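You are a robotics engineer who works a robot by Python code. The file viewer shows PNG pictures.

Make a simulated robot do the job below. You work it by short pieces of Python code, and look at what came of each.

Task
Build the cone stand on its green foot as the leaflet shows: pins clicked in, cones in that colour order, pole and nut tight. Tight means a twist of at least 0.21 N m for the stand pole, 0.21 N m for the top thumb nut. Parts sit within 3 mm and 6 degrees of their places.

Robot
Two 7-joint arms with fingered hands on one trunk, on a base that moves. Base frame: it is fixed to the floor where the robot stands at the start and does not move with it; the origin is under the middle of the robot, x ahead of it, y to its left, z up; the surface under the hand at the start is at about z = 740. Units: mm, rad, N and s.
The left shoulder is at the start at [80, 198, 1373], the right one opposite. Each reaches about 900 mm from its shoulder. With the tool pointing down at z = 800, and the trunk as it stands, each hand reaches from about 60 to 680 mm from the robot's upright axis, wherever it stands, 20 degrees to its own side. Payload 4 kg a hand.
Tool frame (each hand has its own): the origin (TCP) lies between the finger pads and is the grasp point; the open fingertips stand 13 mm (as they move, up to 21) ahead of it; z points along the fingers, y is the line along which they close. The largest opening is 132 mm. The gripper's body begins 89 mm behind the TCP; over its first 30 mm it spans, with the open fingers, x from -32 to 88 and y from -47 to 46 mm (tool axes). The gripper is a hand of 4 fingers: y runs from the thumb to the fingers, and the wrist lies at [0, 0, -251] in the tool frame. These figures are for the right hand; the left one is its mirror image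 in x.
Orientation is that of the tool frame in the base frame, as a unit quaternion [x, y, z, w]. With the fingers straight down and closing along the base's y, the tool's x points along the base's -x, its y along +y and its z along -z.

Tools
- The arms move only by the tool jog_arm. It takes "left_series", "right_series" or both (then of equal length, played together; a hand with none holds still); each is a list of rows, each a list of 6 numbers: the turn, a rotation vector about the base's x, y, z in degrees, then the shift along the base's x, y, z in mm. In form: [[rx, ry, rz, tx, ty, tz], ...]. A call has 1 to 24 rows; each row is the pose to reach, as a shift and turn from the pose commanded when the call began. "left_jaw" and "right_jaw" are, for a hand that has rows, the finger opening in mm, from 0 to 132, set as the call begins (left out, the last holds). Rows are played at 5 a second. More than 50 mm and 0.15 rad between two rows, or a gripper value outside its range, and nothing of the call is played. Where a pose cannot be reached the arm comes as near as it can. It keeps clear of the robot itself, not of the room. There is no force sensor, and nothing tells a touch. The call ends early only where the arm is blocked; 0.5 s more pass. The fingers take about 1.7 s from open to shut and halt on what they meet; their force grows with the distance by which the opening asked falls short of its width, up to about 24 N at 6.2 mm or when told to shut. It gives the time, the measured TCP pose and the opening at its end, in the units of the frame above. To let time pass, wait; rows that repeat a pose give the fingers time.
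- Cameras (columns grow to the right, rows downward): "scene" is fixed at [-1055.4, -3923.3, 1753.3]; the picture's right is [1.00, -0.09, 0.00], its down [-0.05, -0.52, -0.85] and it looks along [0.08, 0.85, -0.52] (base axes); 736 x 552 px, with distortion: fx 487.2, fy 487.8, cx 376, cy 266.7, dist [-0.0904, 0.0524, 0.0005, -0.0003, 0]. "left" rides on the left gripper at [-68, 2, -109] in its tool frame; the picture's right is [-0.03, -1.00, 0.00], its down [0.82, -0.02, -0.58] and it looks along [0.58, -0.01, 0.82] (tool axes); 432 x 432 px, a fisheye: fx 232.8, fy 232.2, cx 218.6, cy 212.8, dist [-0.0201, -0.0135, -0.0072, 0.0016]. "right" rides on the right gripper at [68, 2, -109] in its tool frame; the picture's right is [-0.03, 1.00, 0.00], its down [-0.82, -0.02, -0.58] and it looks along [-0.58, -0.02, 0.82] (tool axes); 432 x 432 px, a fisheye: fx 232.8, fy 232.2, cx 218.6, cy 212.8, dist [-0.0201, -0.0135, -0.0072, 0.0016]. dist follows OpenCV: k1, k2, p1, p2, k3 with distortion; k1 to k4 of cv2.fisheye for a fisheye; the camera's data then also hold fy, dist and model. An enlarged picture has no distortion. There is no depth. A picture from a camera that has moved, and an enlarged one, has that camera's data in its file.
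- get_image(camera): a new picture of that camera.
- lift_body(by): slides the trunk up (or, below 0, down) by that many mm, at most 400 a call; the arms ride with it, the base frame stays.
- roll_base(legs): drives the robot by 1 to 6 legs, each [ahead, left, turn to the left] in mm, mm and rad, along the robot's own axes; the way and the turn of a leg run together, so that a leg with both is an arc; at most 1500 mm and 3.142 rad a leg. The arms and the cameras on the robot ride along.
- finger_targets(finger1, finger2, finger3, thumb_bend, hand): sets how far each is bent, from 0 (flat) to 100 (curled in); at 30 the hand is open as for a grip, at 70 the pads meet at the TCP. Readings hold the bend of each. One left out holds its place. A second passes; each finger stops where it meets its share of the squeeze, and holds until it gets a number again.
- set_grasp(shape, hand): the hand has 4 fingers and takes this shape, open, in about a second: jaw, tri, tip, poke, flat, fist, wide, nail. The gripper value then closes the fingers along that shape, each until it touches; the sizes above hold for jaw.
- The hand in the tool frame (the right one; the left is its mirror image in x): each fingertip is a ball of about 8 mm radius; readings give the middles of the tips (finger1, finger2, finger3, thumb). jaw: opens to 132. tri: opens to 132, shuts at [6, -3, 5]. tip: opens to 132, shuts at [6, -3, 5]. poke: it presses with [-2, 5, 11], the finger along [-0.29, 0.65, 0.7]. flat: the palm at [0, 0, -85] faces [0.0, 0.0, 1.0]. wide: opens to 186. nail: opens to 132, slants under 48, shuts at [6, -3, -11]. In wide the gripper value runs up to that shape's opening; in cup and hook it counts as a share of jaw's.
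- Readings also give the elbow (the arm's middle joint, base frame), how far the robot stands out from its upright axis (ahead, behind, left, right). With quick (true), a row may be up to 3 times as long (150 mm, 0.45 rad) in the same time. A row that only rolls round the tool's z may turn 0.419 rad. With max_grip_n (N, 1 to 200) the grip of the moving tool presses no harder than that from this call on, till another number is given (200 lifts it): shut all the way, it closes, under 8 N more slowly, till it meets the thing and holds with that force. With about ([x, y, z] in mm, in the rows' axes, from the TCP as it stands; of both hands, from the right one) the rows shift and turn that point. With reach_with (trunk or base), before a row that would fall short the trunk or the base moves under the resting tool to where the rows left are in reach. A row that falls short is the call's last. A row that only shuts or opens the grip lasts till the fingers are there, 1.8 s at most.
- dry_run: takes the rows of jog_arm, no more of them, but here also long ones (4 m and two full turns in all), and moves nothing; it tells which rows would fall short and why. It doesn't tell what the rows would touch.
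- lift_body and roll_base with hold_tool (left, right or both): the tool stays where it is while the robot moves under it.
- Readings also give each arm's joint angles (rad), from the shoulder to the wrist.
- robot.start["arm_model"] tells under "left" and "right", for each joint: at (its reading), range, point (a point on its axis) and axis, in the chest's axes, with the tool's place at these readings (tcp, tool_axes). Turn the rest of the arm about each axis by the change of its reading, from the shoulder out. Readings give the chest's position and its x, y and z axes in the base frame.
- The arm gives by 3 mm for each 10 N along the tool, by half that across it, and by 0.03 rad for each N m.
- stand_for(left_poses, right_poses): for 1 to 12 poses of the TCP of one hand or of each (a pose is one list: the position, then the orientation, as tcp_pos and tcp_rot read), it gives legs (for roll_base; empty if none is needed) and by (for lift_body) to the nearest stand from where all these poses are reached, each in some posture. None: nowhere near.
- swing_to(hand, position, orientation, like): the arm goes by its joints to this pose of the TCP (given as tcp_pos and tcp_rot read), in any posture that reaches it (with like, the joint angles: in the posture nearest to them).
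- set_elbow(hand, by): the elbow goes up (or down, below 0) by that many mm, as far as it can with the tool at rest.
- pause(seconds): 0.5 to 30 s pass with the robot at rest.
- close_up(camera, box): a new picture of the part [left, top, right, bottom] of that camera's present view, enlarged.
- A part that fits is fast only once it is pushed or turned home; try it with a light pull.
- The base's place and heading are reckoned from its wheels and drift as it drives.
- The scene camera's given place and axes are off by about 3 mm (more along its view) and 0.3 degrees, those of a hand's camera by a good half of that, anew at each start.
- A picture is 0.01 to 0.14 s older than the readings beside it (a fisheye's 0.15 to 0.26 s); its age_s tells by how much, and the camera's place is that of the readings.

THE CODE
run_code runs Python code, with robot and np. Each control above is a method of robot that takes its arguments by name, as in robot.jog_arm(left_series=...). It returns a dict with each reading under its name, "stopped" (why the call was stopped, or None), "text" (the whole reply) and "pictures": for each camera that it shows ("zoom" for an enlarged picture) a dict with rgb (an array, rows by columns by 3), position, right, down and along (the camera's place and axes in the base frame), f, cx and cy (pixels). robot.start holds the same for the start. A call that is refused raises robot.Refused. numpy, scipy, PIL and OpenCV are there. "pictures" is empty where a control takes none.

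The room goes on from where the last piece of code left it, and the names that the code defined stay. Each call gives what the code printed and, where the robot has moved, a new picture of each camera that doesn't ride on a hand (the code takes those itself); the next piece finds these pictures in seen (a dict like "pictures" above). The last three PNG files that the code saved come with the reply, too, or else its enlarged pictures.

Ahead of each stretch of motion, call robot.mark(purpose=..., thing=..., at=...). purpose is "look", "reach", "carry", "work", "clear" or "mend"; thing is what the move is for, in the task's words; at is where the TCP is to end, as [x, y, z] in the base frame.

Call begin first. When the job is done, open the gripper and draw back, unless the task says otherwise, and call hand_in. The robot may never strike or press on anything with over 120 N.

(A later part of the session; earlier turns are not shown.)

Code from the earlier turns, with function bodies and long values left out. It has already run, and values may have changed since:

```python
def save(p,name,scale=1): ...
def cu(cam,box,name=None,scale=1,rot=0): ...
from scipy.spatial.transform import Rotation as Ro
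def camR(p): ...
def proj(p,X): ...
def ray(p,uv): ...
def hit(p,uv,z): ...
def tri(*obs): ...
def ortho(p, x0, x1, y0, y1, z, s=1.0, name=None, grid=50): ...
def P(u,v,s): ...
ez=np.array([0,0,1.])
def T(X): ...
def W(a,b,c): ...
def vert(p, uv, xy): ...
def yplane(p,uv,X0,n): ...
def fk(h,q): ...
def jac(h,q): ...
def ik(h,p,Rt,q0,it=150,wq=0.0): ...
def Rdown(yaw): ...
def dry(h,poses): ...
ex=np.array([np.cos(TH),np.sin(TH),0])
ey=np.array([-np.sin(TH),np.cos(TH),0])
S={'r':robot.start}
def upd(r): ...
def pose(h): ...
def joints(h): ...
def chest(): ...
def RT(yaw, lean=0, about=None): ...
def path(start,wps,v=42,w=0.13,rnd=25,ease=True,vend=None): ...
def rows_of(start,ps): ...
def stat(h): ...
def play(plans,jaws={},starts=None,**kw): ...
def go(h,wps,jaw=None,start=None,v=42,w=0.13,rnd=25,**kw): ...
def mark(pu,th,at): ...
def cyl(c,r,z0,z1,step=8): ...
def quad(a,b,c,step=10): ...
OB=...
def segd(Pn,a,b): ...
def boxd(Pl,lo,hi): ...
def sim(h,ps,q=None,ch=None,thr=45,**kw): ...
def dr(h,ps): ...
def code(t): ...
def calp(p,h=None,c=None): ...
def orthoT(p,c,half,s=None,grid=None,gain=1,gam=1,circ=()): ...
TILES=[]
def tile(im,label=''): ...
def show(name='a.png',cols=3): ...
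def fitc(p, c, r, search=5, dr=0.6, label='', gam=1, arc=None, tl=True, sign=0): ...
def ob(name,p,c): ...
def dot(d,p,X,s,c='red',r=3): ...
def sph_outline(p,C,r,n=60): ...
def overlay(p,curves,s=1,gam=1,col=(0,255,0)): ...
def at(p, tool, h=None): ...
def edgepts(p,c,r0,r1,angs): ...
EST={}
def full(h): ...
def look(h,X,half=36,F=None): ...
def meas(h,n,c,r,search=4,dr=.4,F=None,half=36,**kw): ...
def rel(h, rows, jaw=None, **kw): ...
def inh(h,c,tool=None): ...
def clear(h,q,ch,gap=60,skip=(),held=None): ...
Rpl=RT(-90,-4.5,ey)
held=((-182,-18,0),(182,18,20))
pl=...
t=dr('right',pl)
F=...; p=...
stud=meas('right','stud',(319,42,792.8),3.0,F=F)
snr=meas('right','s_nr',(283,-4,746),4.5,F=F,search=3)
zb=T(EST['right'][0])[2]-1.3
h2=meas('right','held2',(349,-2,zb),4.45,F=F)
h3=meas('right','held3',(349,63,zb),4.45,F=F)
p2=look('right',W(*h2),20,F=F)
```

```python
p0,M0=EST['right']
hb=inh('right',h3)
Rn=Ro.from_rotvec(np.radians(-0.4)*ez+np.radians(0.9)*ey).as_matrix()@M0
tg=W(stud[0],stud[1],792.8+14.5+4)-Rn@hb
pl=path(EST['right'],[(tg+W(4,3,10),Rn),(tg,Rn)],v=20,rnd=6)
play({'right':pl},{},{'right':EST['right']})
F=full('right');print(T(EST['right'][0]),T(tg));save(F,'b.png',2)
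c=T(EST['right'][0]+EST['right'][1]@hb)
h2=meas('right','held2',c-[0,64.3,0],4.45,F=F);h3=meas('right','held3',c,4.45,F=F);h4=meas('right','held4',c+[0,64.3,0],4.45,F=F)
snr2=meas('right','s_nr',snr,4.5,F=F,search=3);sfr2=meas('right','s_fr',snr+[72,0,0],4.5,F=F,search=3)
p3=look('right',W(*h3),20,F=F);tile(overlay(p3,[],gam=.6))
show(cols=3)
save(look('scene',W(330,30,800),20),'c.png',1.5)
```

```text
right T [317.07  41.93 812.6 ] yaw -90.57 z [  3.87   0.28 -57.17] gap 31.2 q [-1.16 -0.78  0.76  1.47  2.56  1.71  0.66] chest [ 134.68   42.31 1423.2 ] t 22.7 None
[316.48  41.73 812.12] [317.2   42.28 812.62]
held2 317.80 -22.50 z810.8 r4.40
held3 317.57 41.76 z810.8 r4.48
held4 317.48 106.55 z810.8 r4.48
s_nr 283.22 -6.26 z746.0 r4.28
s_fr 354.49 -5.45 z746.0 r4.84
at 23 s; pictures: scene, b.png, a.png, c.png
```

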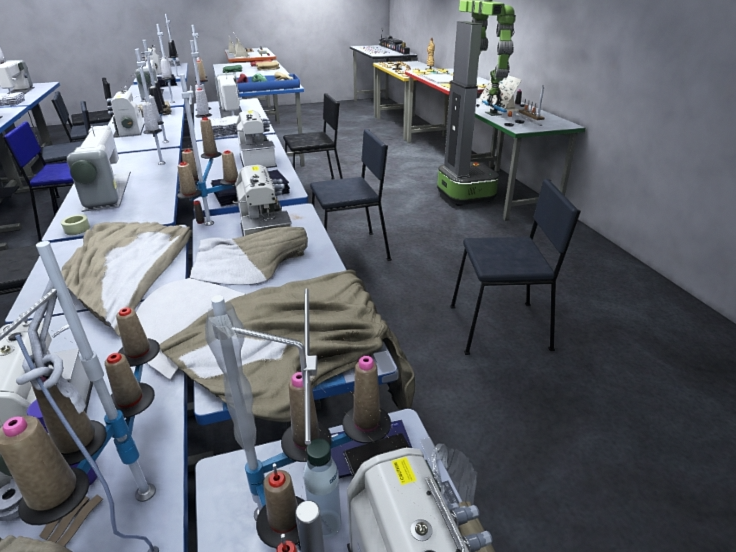

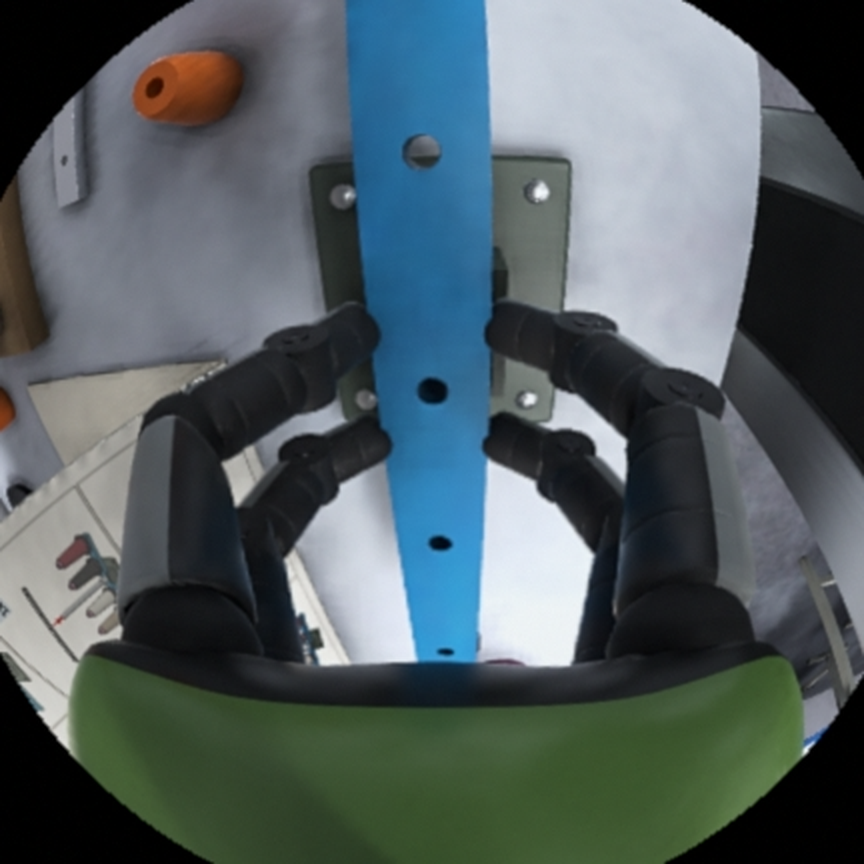

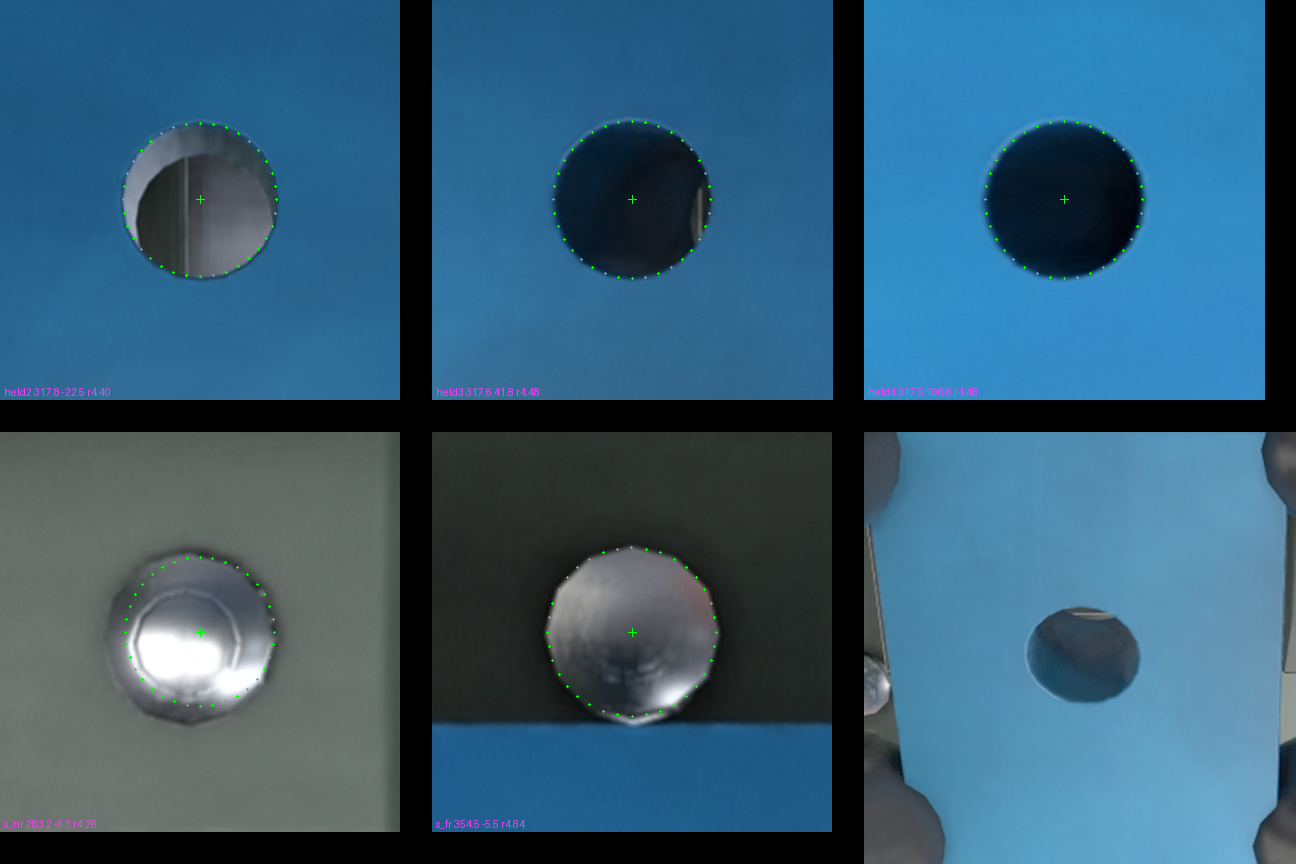

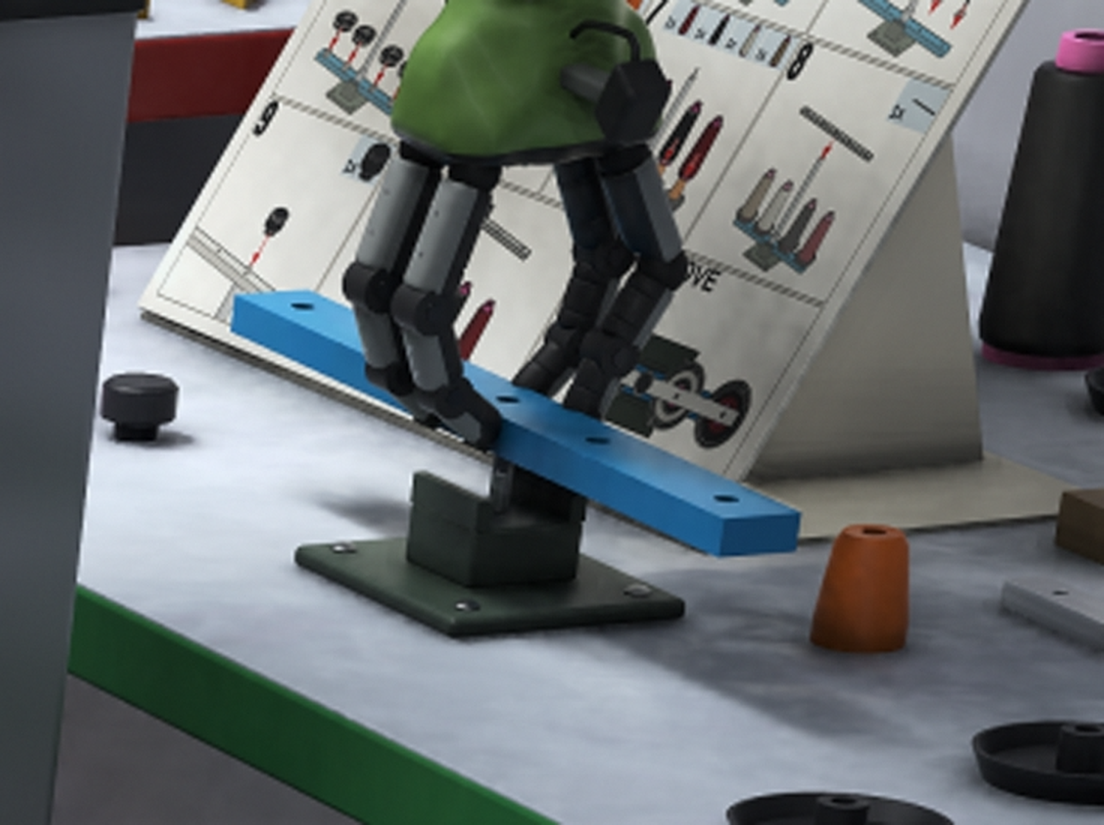

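```python
rel('right',[[1.0,-0.5,-1],[1.0,-0.5,-5],[1.0,-0.5,-10],[1.0,-0.5,-15],[1.0,-0.5,-18]])
F=full('right');print(T(EST['right'][0]));save(F,'b.png',2)
c=T(EST['right'][0]+EST['right'][1]@hb)
h2=meas('right','held2',c-[0,64.3,0],4.45,F=F);h4=meas('right','held4',c+[0,64.3,0],4.45,F=F)
p3=look('right',W(*c),20,F=F);tile(overlay(p3,[],gam=.6))
show(cols=3)
save(look('scene',W(330,30,800),20),'c.png',1.5)
```

```text
right T [319.3   40.91 795.9 ] yaw -90.57 z [  3.87   0.28 -57.17] gap 31.2 q [-1.15 -0.75  0.72  1.44  2.59  1.65  0.68] chest [ 134.51   42.45 1423.3 ] t 23.9 None
[318.59  40.03 795.27]
held2 319.72 -24.23 z793.9 r4.45
held4 319.61 104.90 z793.9 r4.48
at 24 s; pictures: scene, b.png, a.png, c.png
```

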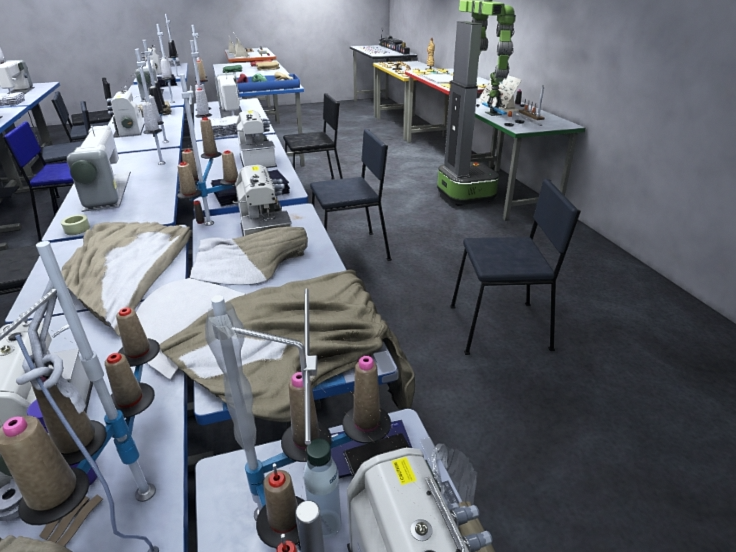

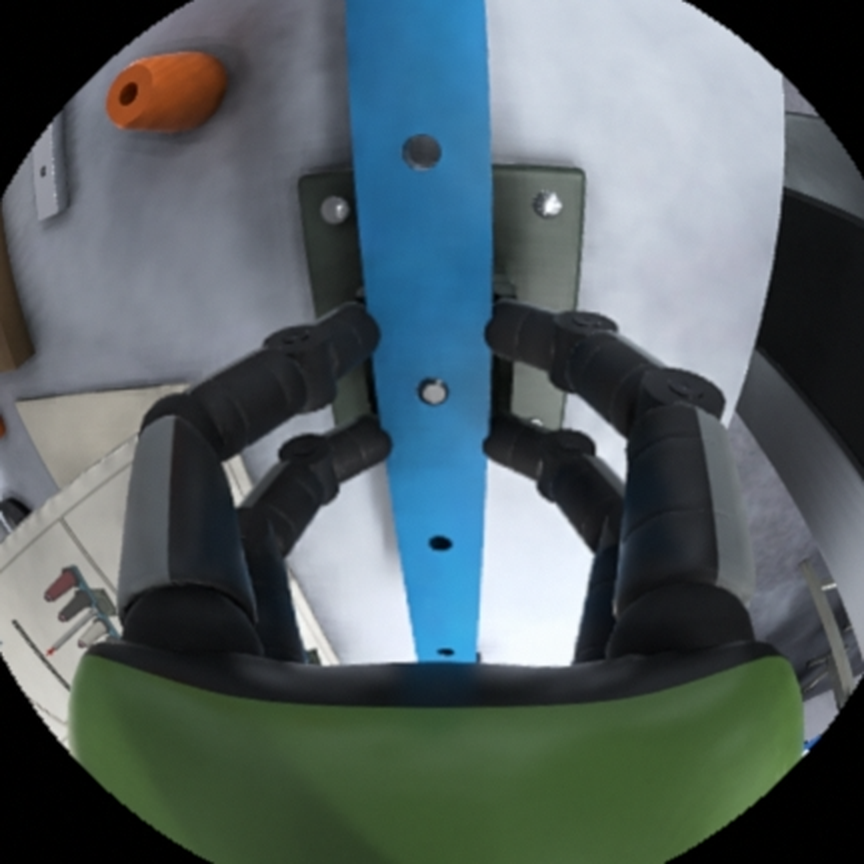

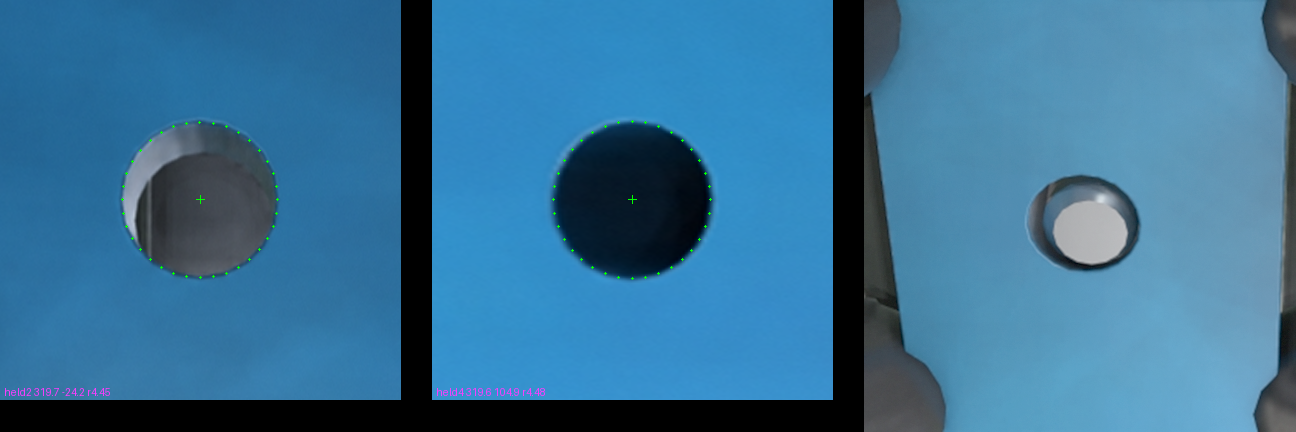

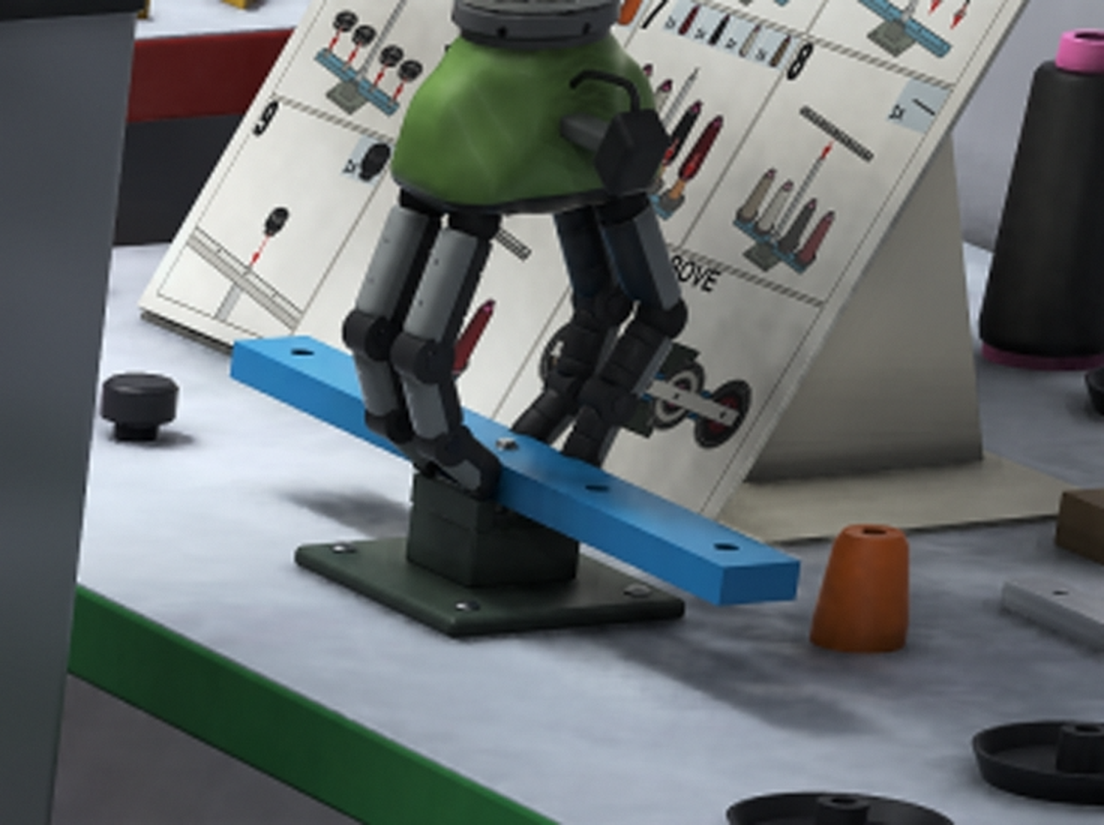

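```python
mark('clear','blue bar',W(330,30,880))
rel('right',[[0,0,-0.5]],jaw=50)
full('right')
go('right',[(W(322,38,840),None),(W(335,25,890),RT(-90))],start=EST['right'])
F=full('right');print(T(EST['right'][0]));save(F,'b.png',2)
BH={}
for n,dy in dict(h1=-154,h2=-64.5,h4=64.5,h5=154).items(): BH[n]=meas('right',n,(318.5,41.5+dy,782.5),4.45,F=F)
stud=meas('right','stud',(318.5,41.5,794),3.0,F=F)
show(cols=3)
save(look('scene',W(330,30,800),20),'c.png',1.5)
```

```text
right T [317.89  40.62 794.7 ] yaw -90.57 z [  3.8    0.37 -57.17] gap 49.8 q [-1.15 -0.75  0.72  1.43  2.59  1.64  0.68] chest [ 134.49   42.35 1423.2 ] t 25.4 None
right T [335.79  26.89 888.9 ] yaw -89.61 z [  0.25   0.05 -57.3 ] gap 49.8 q [-0.98 -0.91  0.96  1.59  2.46  2.02  0.3 ] chest [ 134.58   42.33 1423.2 ] t 26.8 None
[336.18  26.36 889.16]
h1 321.02 -114.22 z782.5 r4.51
h2 319.41 -24.43 z782.5 r4.51
h4 317.25 105.02 z782.5 r4.48
h5 315.69 194.36 z782.5 r4.43
stud 318.34 40.95 z794.0 r2.98
at 27 s; pictures: scene, b.png, a.png, c.png
```

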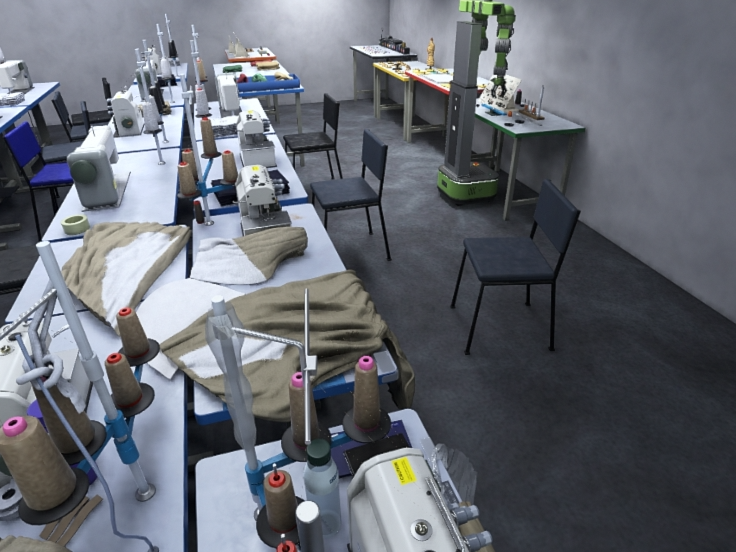

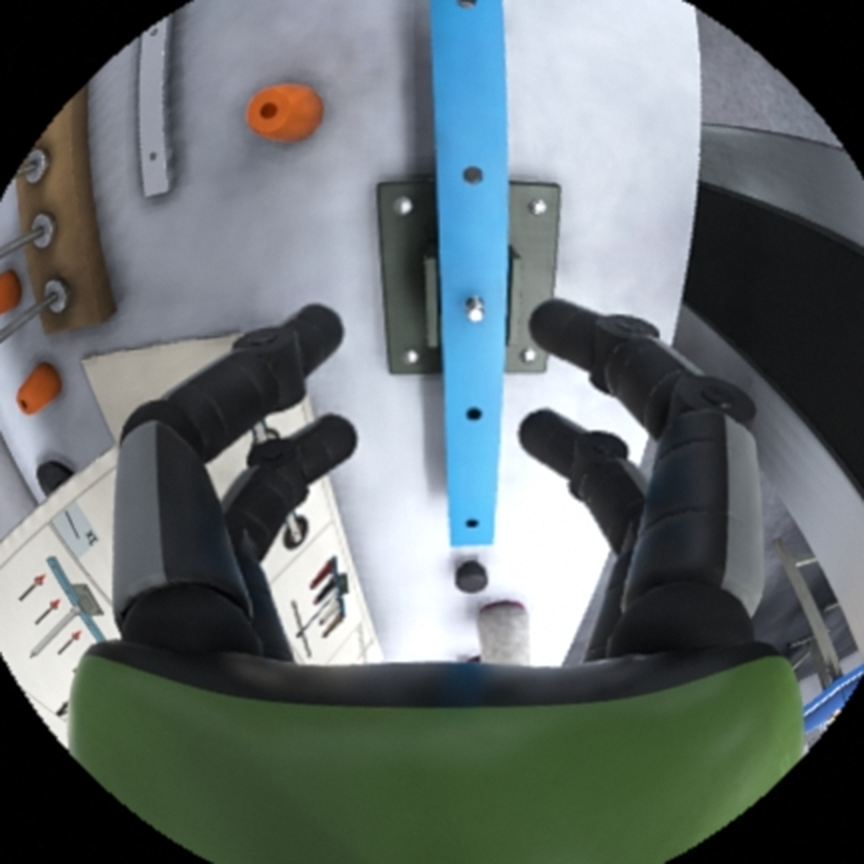

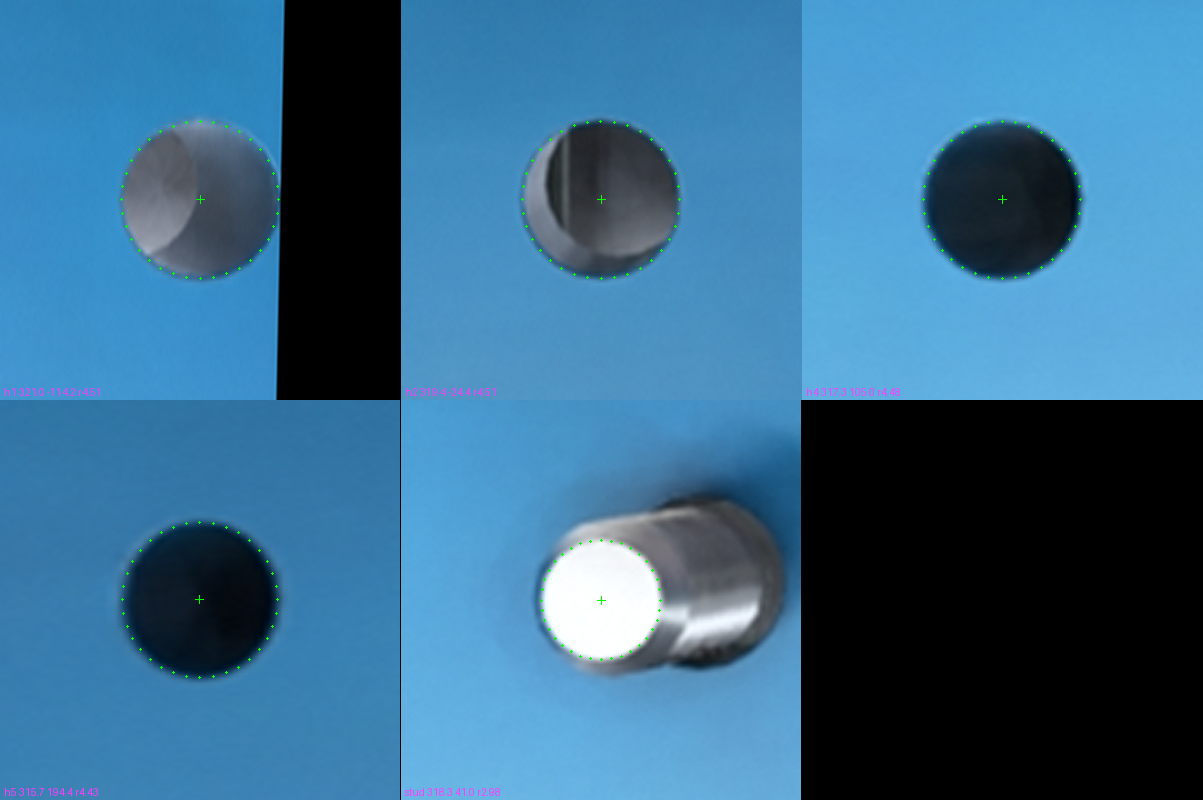

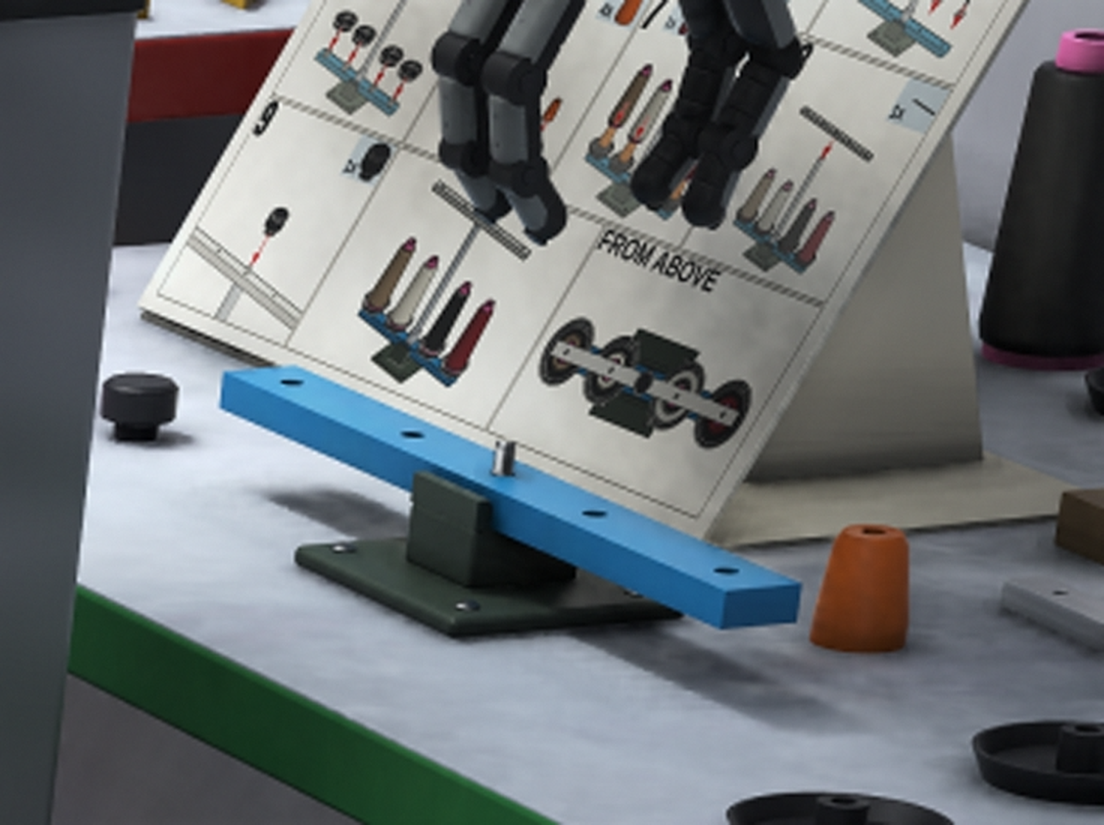

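```python
mark('reach','stand pole',W(595,-199,985))
r=upd(robot.set_grasp(shape='tri',hand='right'));print(r['right_fingertips'],r['right_bend'],r['right_finger_gap'])
F=full('right');save(F,'b.png',2)
Rp=RT(0)
pl=path(EST['right'],[(W(400,-50,1000),RT(-65)),(W(500,-150,1055),RT(-25)),(W(590,-198,1050),Rp)])
q=sim('right',pl,gap=100,thr=80);t=dr('right',pl)
```

```text
[[17.7, 72.7, 5.4], [-18.0, 73.6, 6.2], [-18.0, -73.2, 6.3], [18.3, -73.1, 5.7]] [30.0, 30.0, 30.0, 32.0] 125.1
right 14 rows; ik err 0.2 q [ 0.11 -0.54  1.62  0.83  2.18  2.47 -2.64] {'pole': (41, 'fing', 11)}
every row is in reach
at 28 s; pictures: scene, b.png
```

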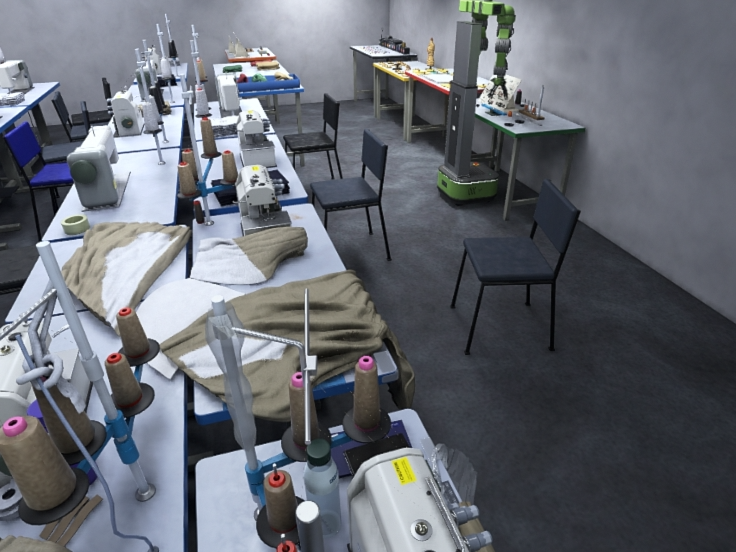

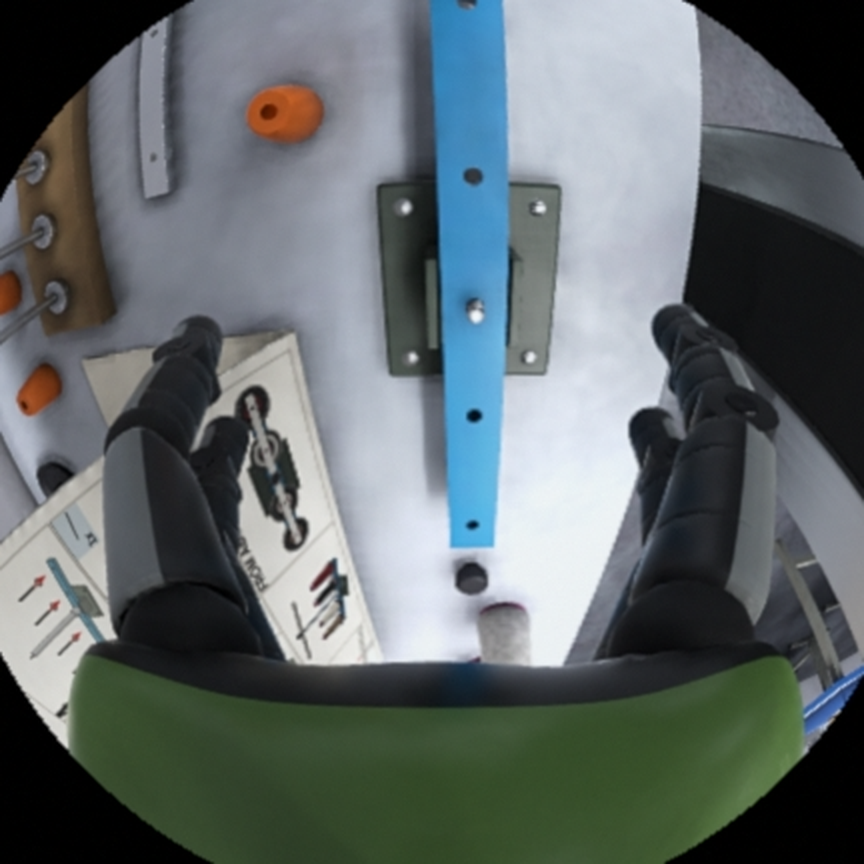

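```python
r=play({'right':pl},{'right':36},{'right':EST['right']})
print(r['right_fingertips'],r['right_bend'],r['right_finger_gap'])
F=full('right');save(F,'b.png',2);print(T(EST['right'][0]))
save(look('scene',W(595,-199,1050),25),'c.png',1.5)
save(look('right',W(595,-199,980),60,F=F),'a.png',2)
```

```text
right T [ 589.86 -199.69 1050.8 ] yaw -0.22 z [ -0.35  -0.07 -57.3 ] gap 35.6 q [ 0.12 -0.5   1.51  0.94  2.1   2.57 -2.73] chest [ 137.11   42.16 1425.1 ] t 31.0 None
[[18.9, 25.8, 4.7], [-17.8, 25.0, 5.0], [-18.0, -25.2, 4.6], [18.1, -24.8, 5.0]] [59.0, 59.0, 59.0, 59.0] 35.6
[ 590.27 -199.66 1050.97]
at 31 s; pictures: scene, b.png, c.png, a.png
```

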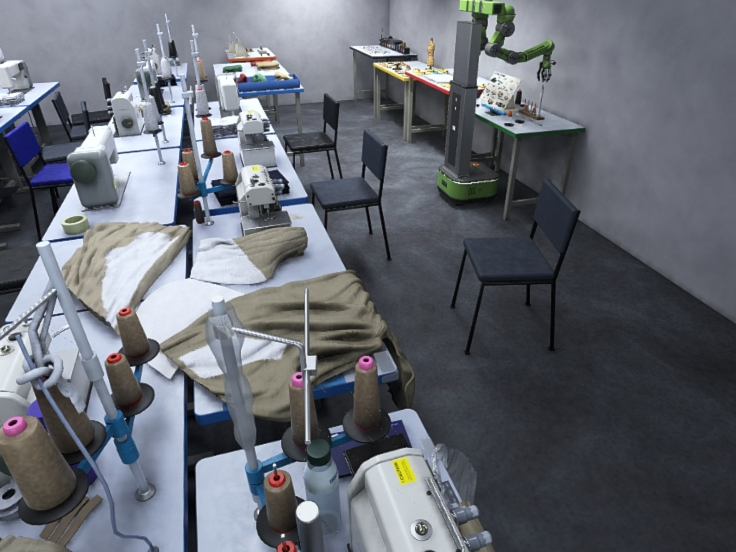

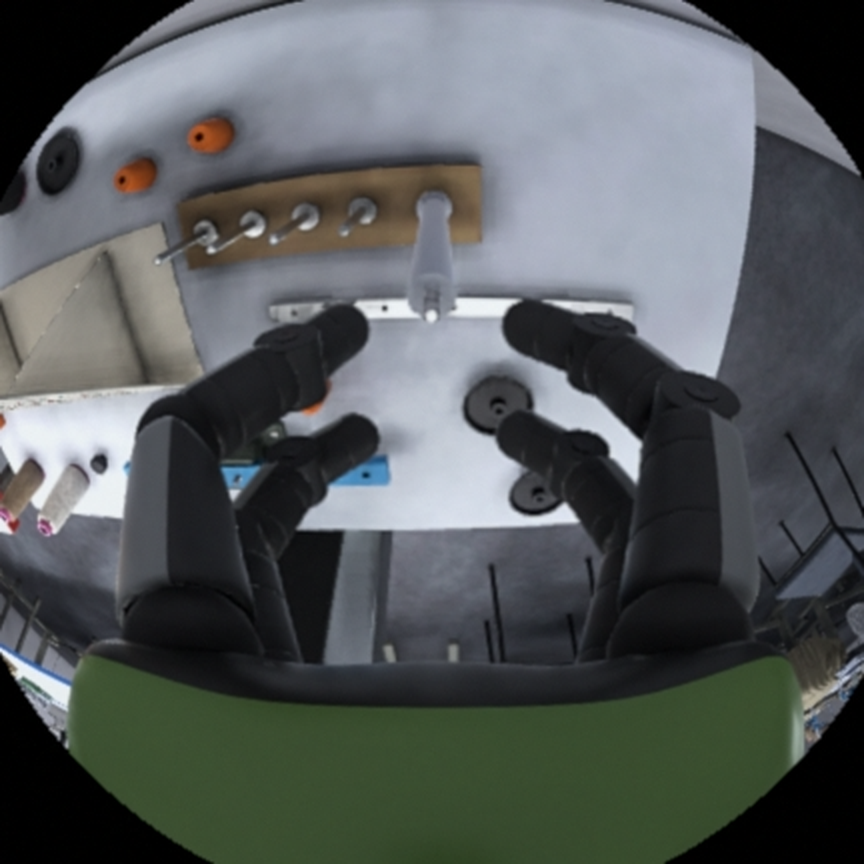

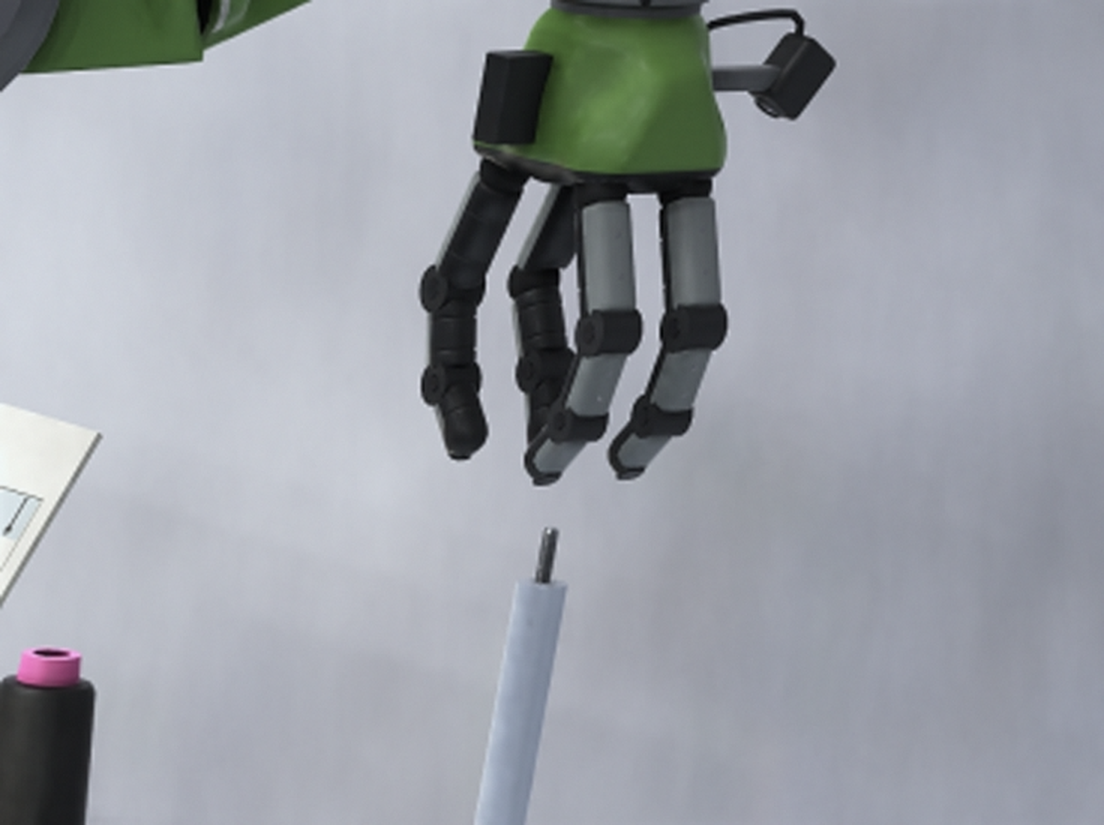

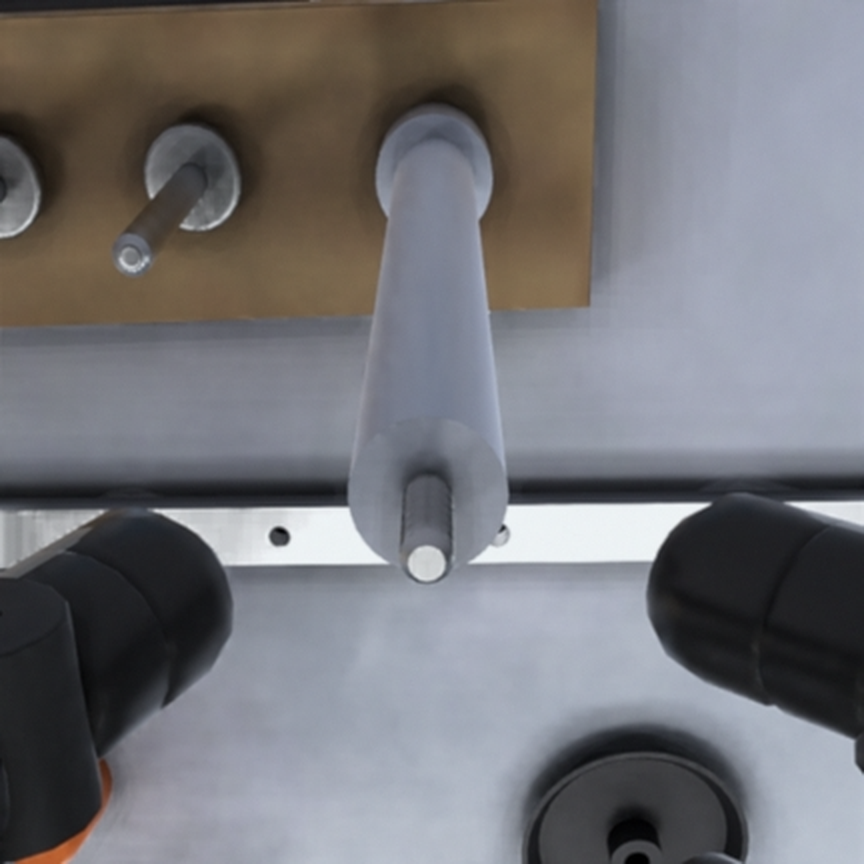

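```python
pt=meas('right','poletop',(596,-199,1013),2.25,F=F,half=24)
ps=meas('right','polesh',(596,-199,993.5),9.4,F=F,search=3)
pk=meas('right','polesock',(596,-199,777),13.5,F=F,search=4,arc=(-120,120),dr=.8)
PIN={}
for i,y in enumerate((-138,-88,-39,11)):
    PIN[i]=(meas('right','pin%dtop'%i,(596,y,853),2.0,F=F,search=5,dr=.6,half=24),meas('right','pin%dcol'%i,(596,y,765.5),11.8,F=F,search=5,half=24))
d1=meas('right','dish1',(383,-259,757.5),4.4,F=F,search=6,gam=.6)
show(cols=4)
```

```text
poletop 597.84 -198.27 z1013.0 r1.99
polesh 598.10 -198.27 z993.5 r9.49
polesock 599.02 -198.03 z777.0 r14.08
pin0top 598.08 -138.01 z853.0 r2.26
pin0col 599.28 -138.04 z765.5 r11.77
pin1top 598.15 -87.74 z853.0 r2.04
pin1col 599.18 -87.91 z765.5 r11.72
pin2top 597.77 -37.86 z853.0 r2.12
pin2col 598.90 -37.87 z765.5 r11.78
pin3top 598.10 12.13 z853.0 r2.51
pin3col 598.74 12.39 z765.5 r11.83
dish1 385.99 -259.36 z757.5 r4.20
at 31 s; pictures: a.png
```

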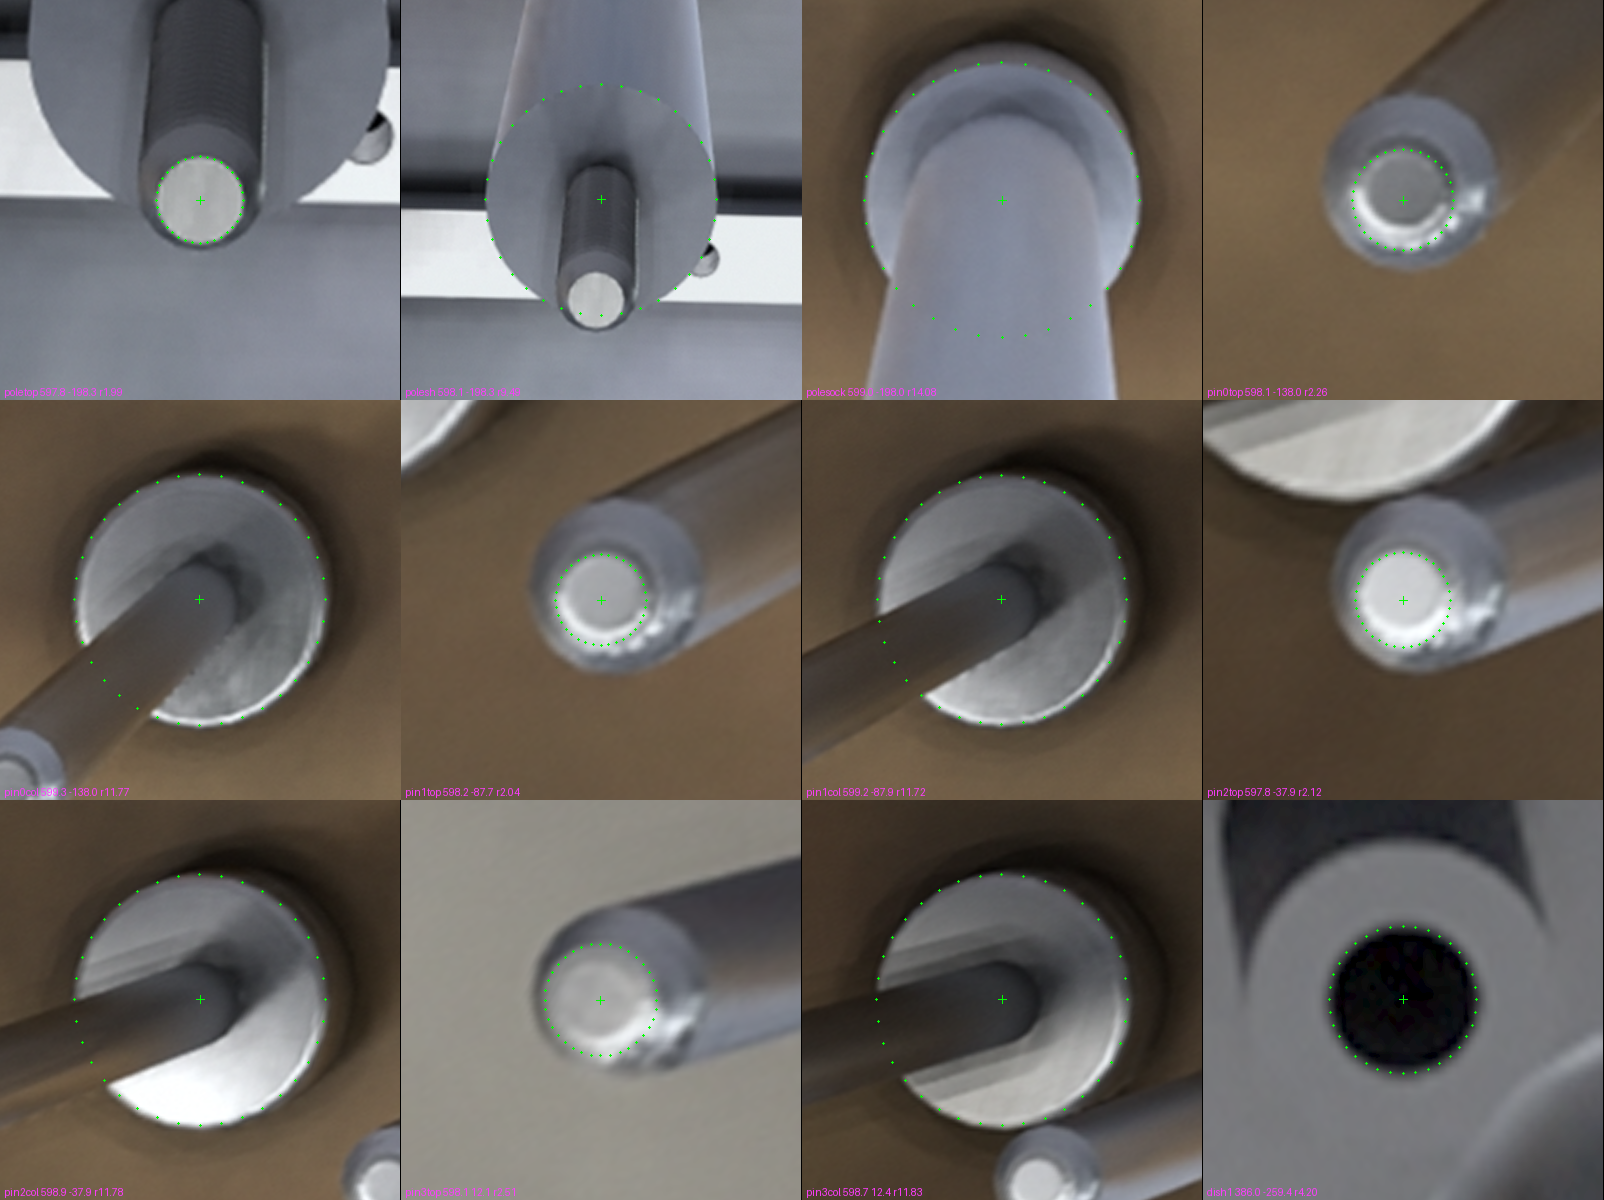

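```python
g=W(ps[0],ps[1],975)-Rp@np.array([18,0,5.])
mark('reach','stand pole',g)
go('right',[(g+[0,0,45],Rp),(g,Rp)],start=EST['right'],v=25,rnd=8)
F=full('right');print(T(EST['right'][0]))
ps2=meas('right','polesh',ps,9.5,F=F,search=3);pt2=meas('right','poletop',pt,2.0,F=F,half=24)
print(inh('right',ps2),inh('right',pt2),S['r']['right_fingertips'])
show();save(F,'b.png',2)
```

```text
right T [ 581.42 -198.48  981.1 ] yaw -0.22 z [  0.14   0.21 -57.3 ] gap 36.0 q [ 0.12 -0.5   1.29  1.05  2.29  2.33 -2.54] chest [ 137.21   42.14 1424.9 ] t 32.4 None
[ 581.48 -198.1   981.43]
polesh 600.33 -199.06 z993.5 r9.27
poletop 600.03 -199.20 z1013.0 r1.94
[ 18.9    0.89 -12.01] [ 18.65   0.99 -31.51] [[18.9, 25.8, 4.7], [-17.8, 25.0, 5.0], [-18.0, -25.2, 4.6], [18.1, -24.8, 5.0]]
at 32 s; pictures: scene, a.png, b.png
```

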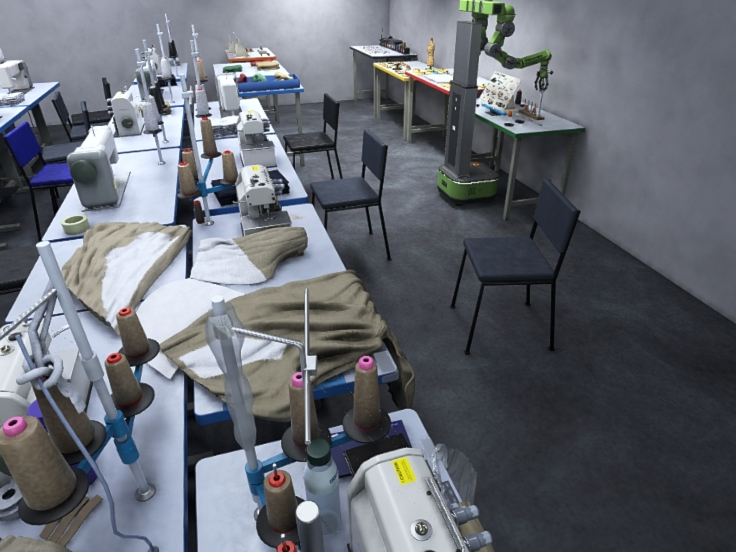

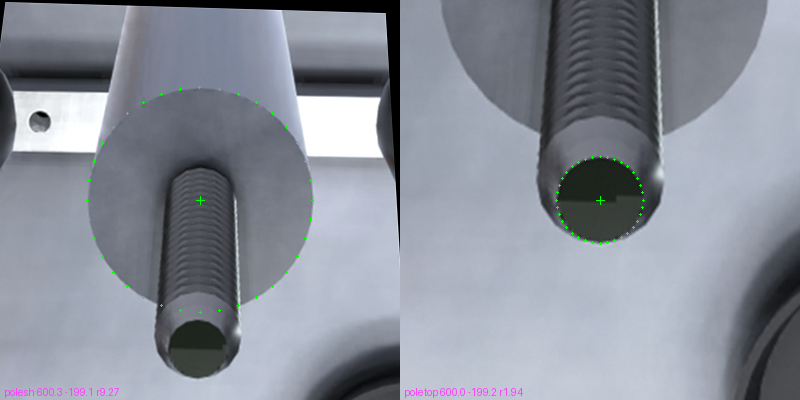

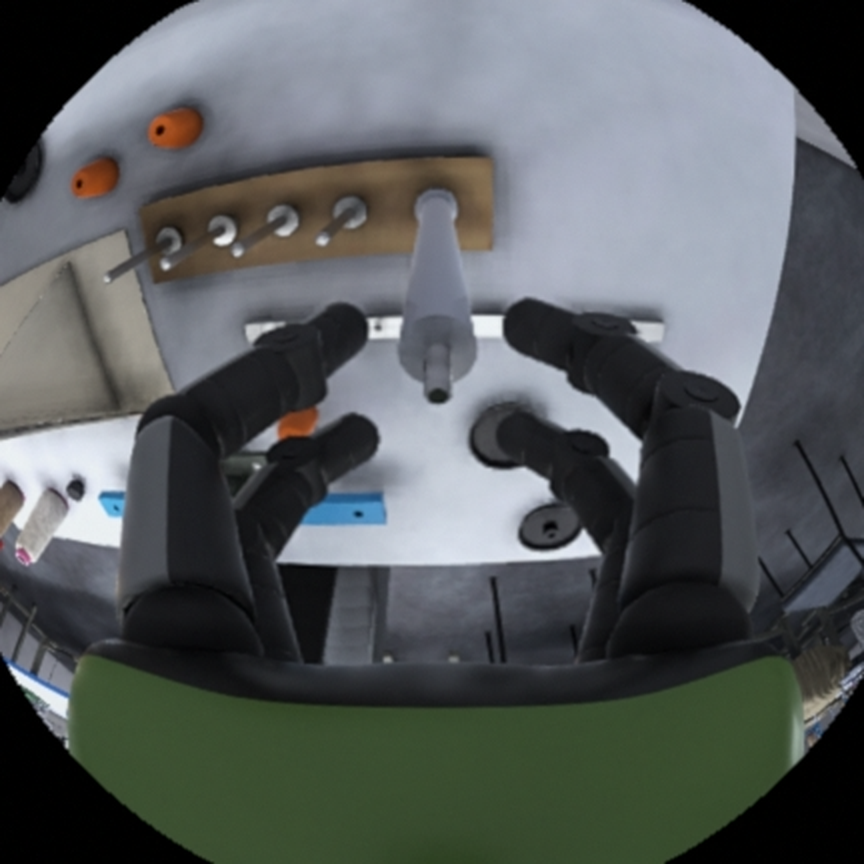

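```python
pk2=meas('right','polesock',pk,14,F=F,search=3,arc=(-110,110),dr=.5);print(inh('right',pk2))
for i in (0,1,2): meas('right','pin%dcol'%i,PIN[i][1],11.8,F=F,search=3,half=24)
meas('right','or2',(691,-4,779),4.4,F=F,search=5);meas('right','or3',(675,86,779),4.4,F=F,search=5)
TILES.clear()
Sk=look('scene',W(595,-199,1000),15)
pp,M=EST['right']
cv=[sph_outline(Sk,pp+M@np.array(t_),8,24) for t_ in [(18,25,5),(-18,25,5),(-18,-25,5),(18,-25,5)]]
an=np.linspace(0,2*np.pi,24);U=np.cos(an)[:,None]*ex+np.sin(an)[:,None]*ey
cv+=[proj(Sk,W(*ps2)+9.4*U),proj(Sk,W(*pt2)+2*U)]
overlay(Sk,cv,2).save('a.png')
```

```text
polesock 601.54 -197.89 z777.0 r14.00
[ 19.43   0.05 204.49]
pin0col 601.85 -138.03 z765.5 r11.72
pin1col 601.73 -88.21 z765.5 r11.65
pin2col 601.60 -38.10 z765.5 r11.73
or2 693.97 -2.20 z779.0 r4.20
or3 677.19 89.58 z779.0 r4.19
at 32 s; pictures: a.png
```

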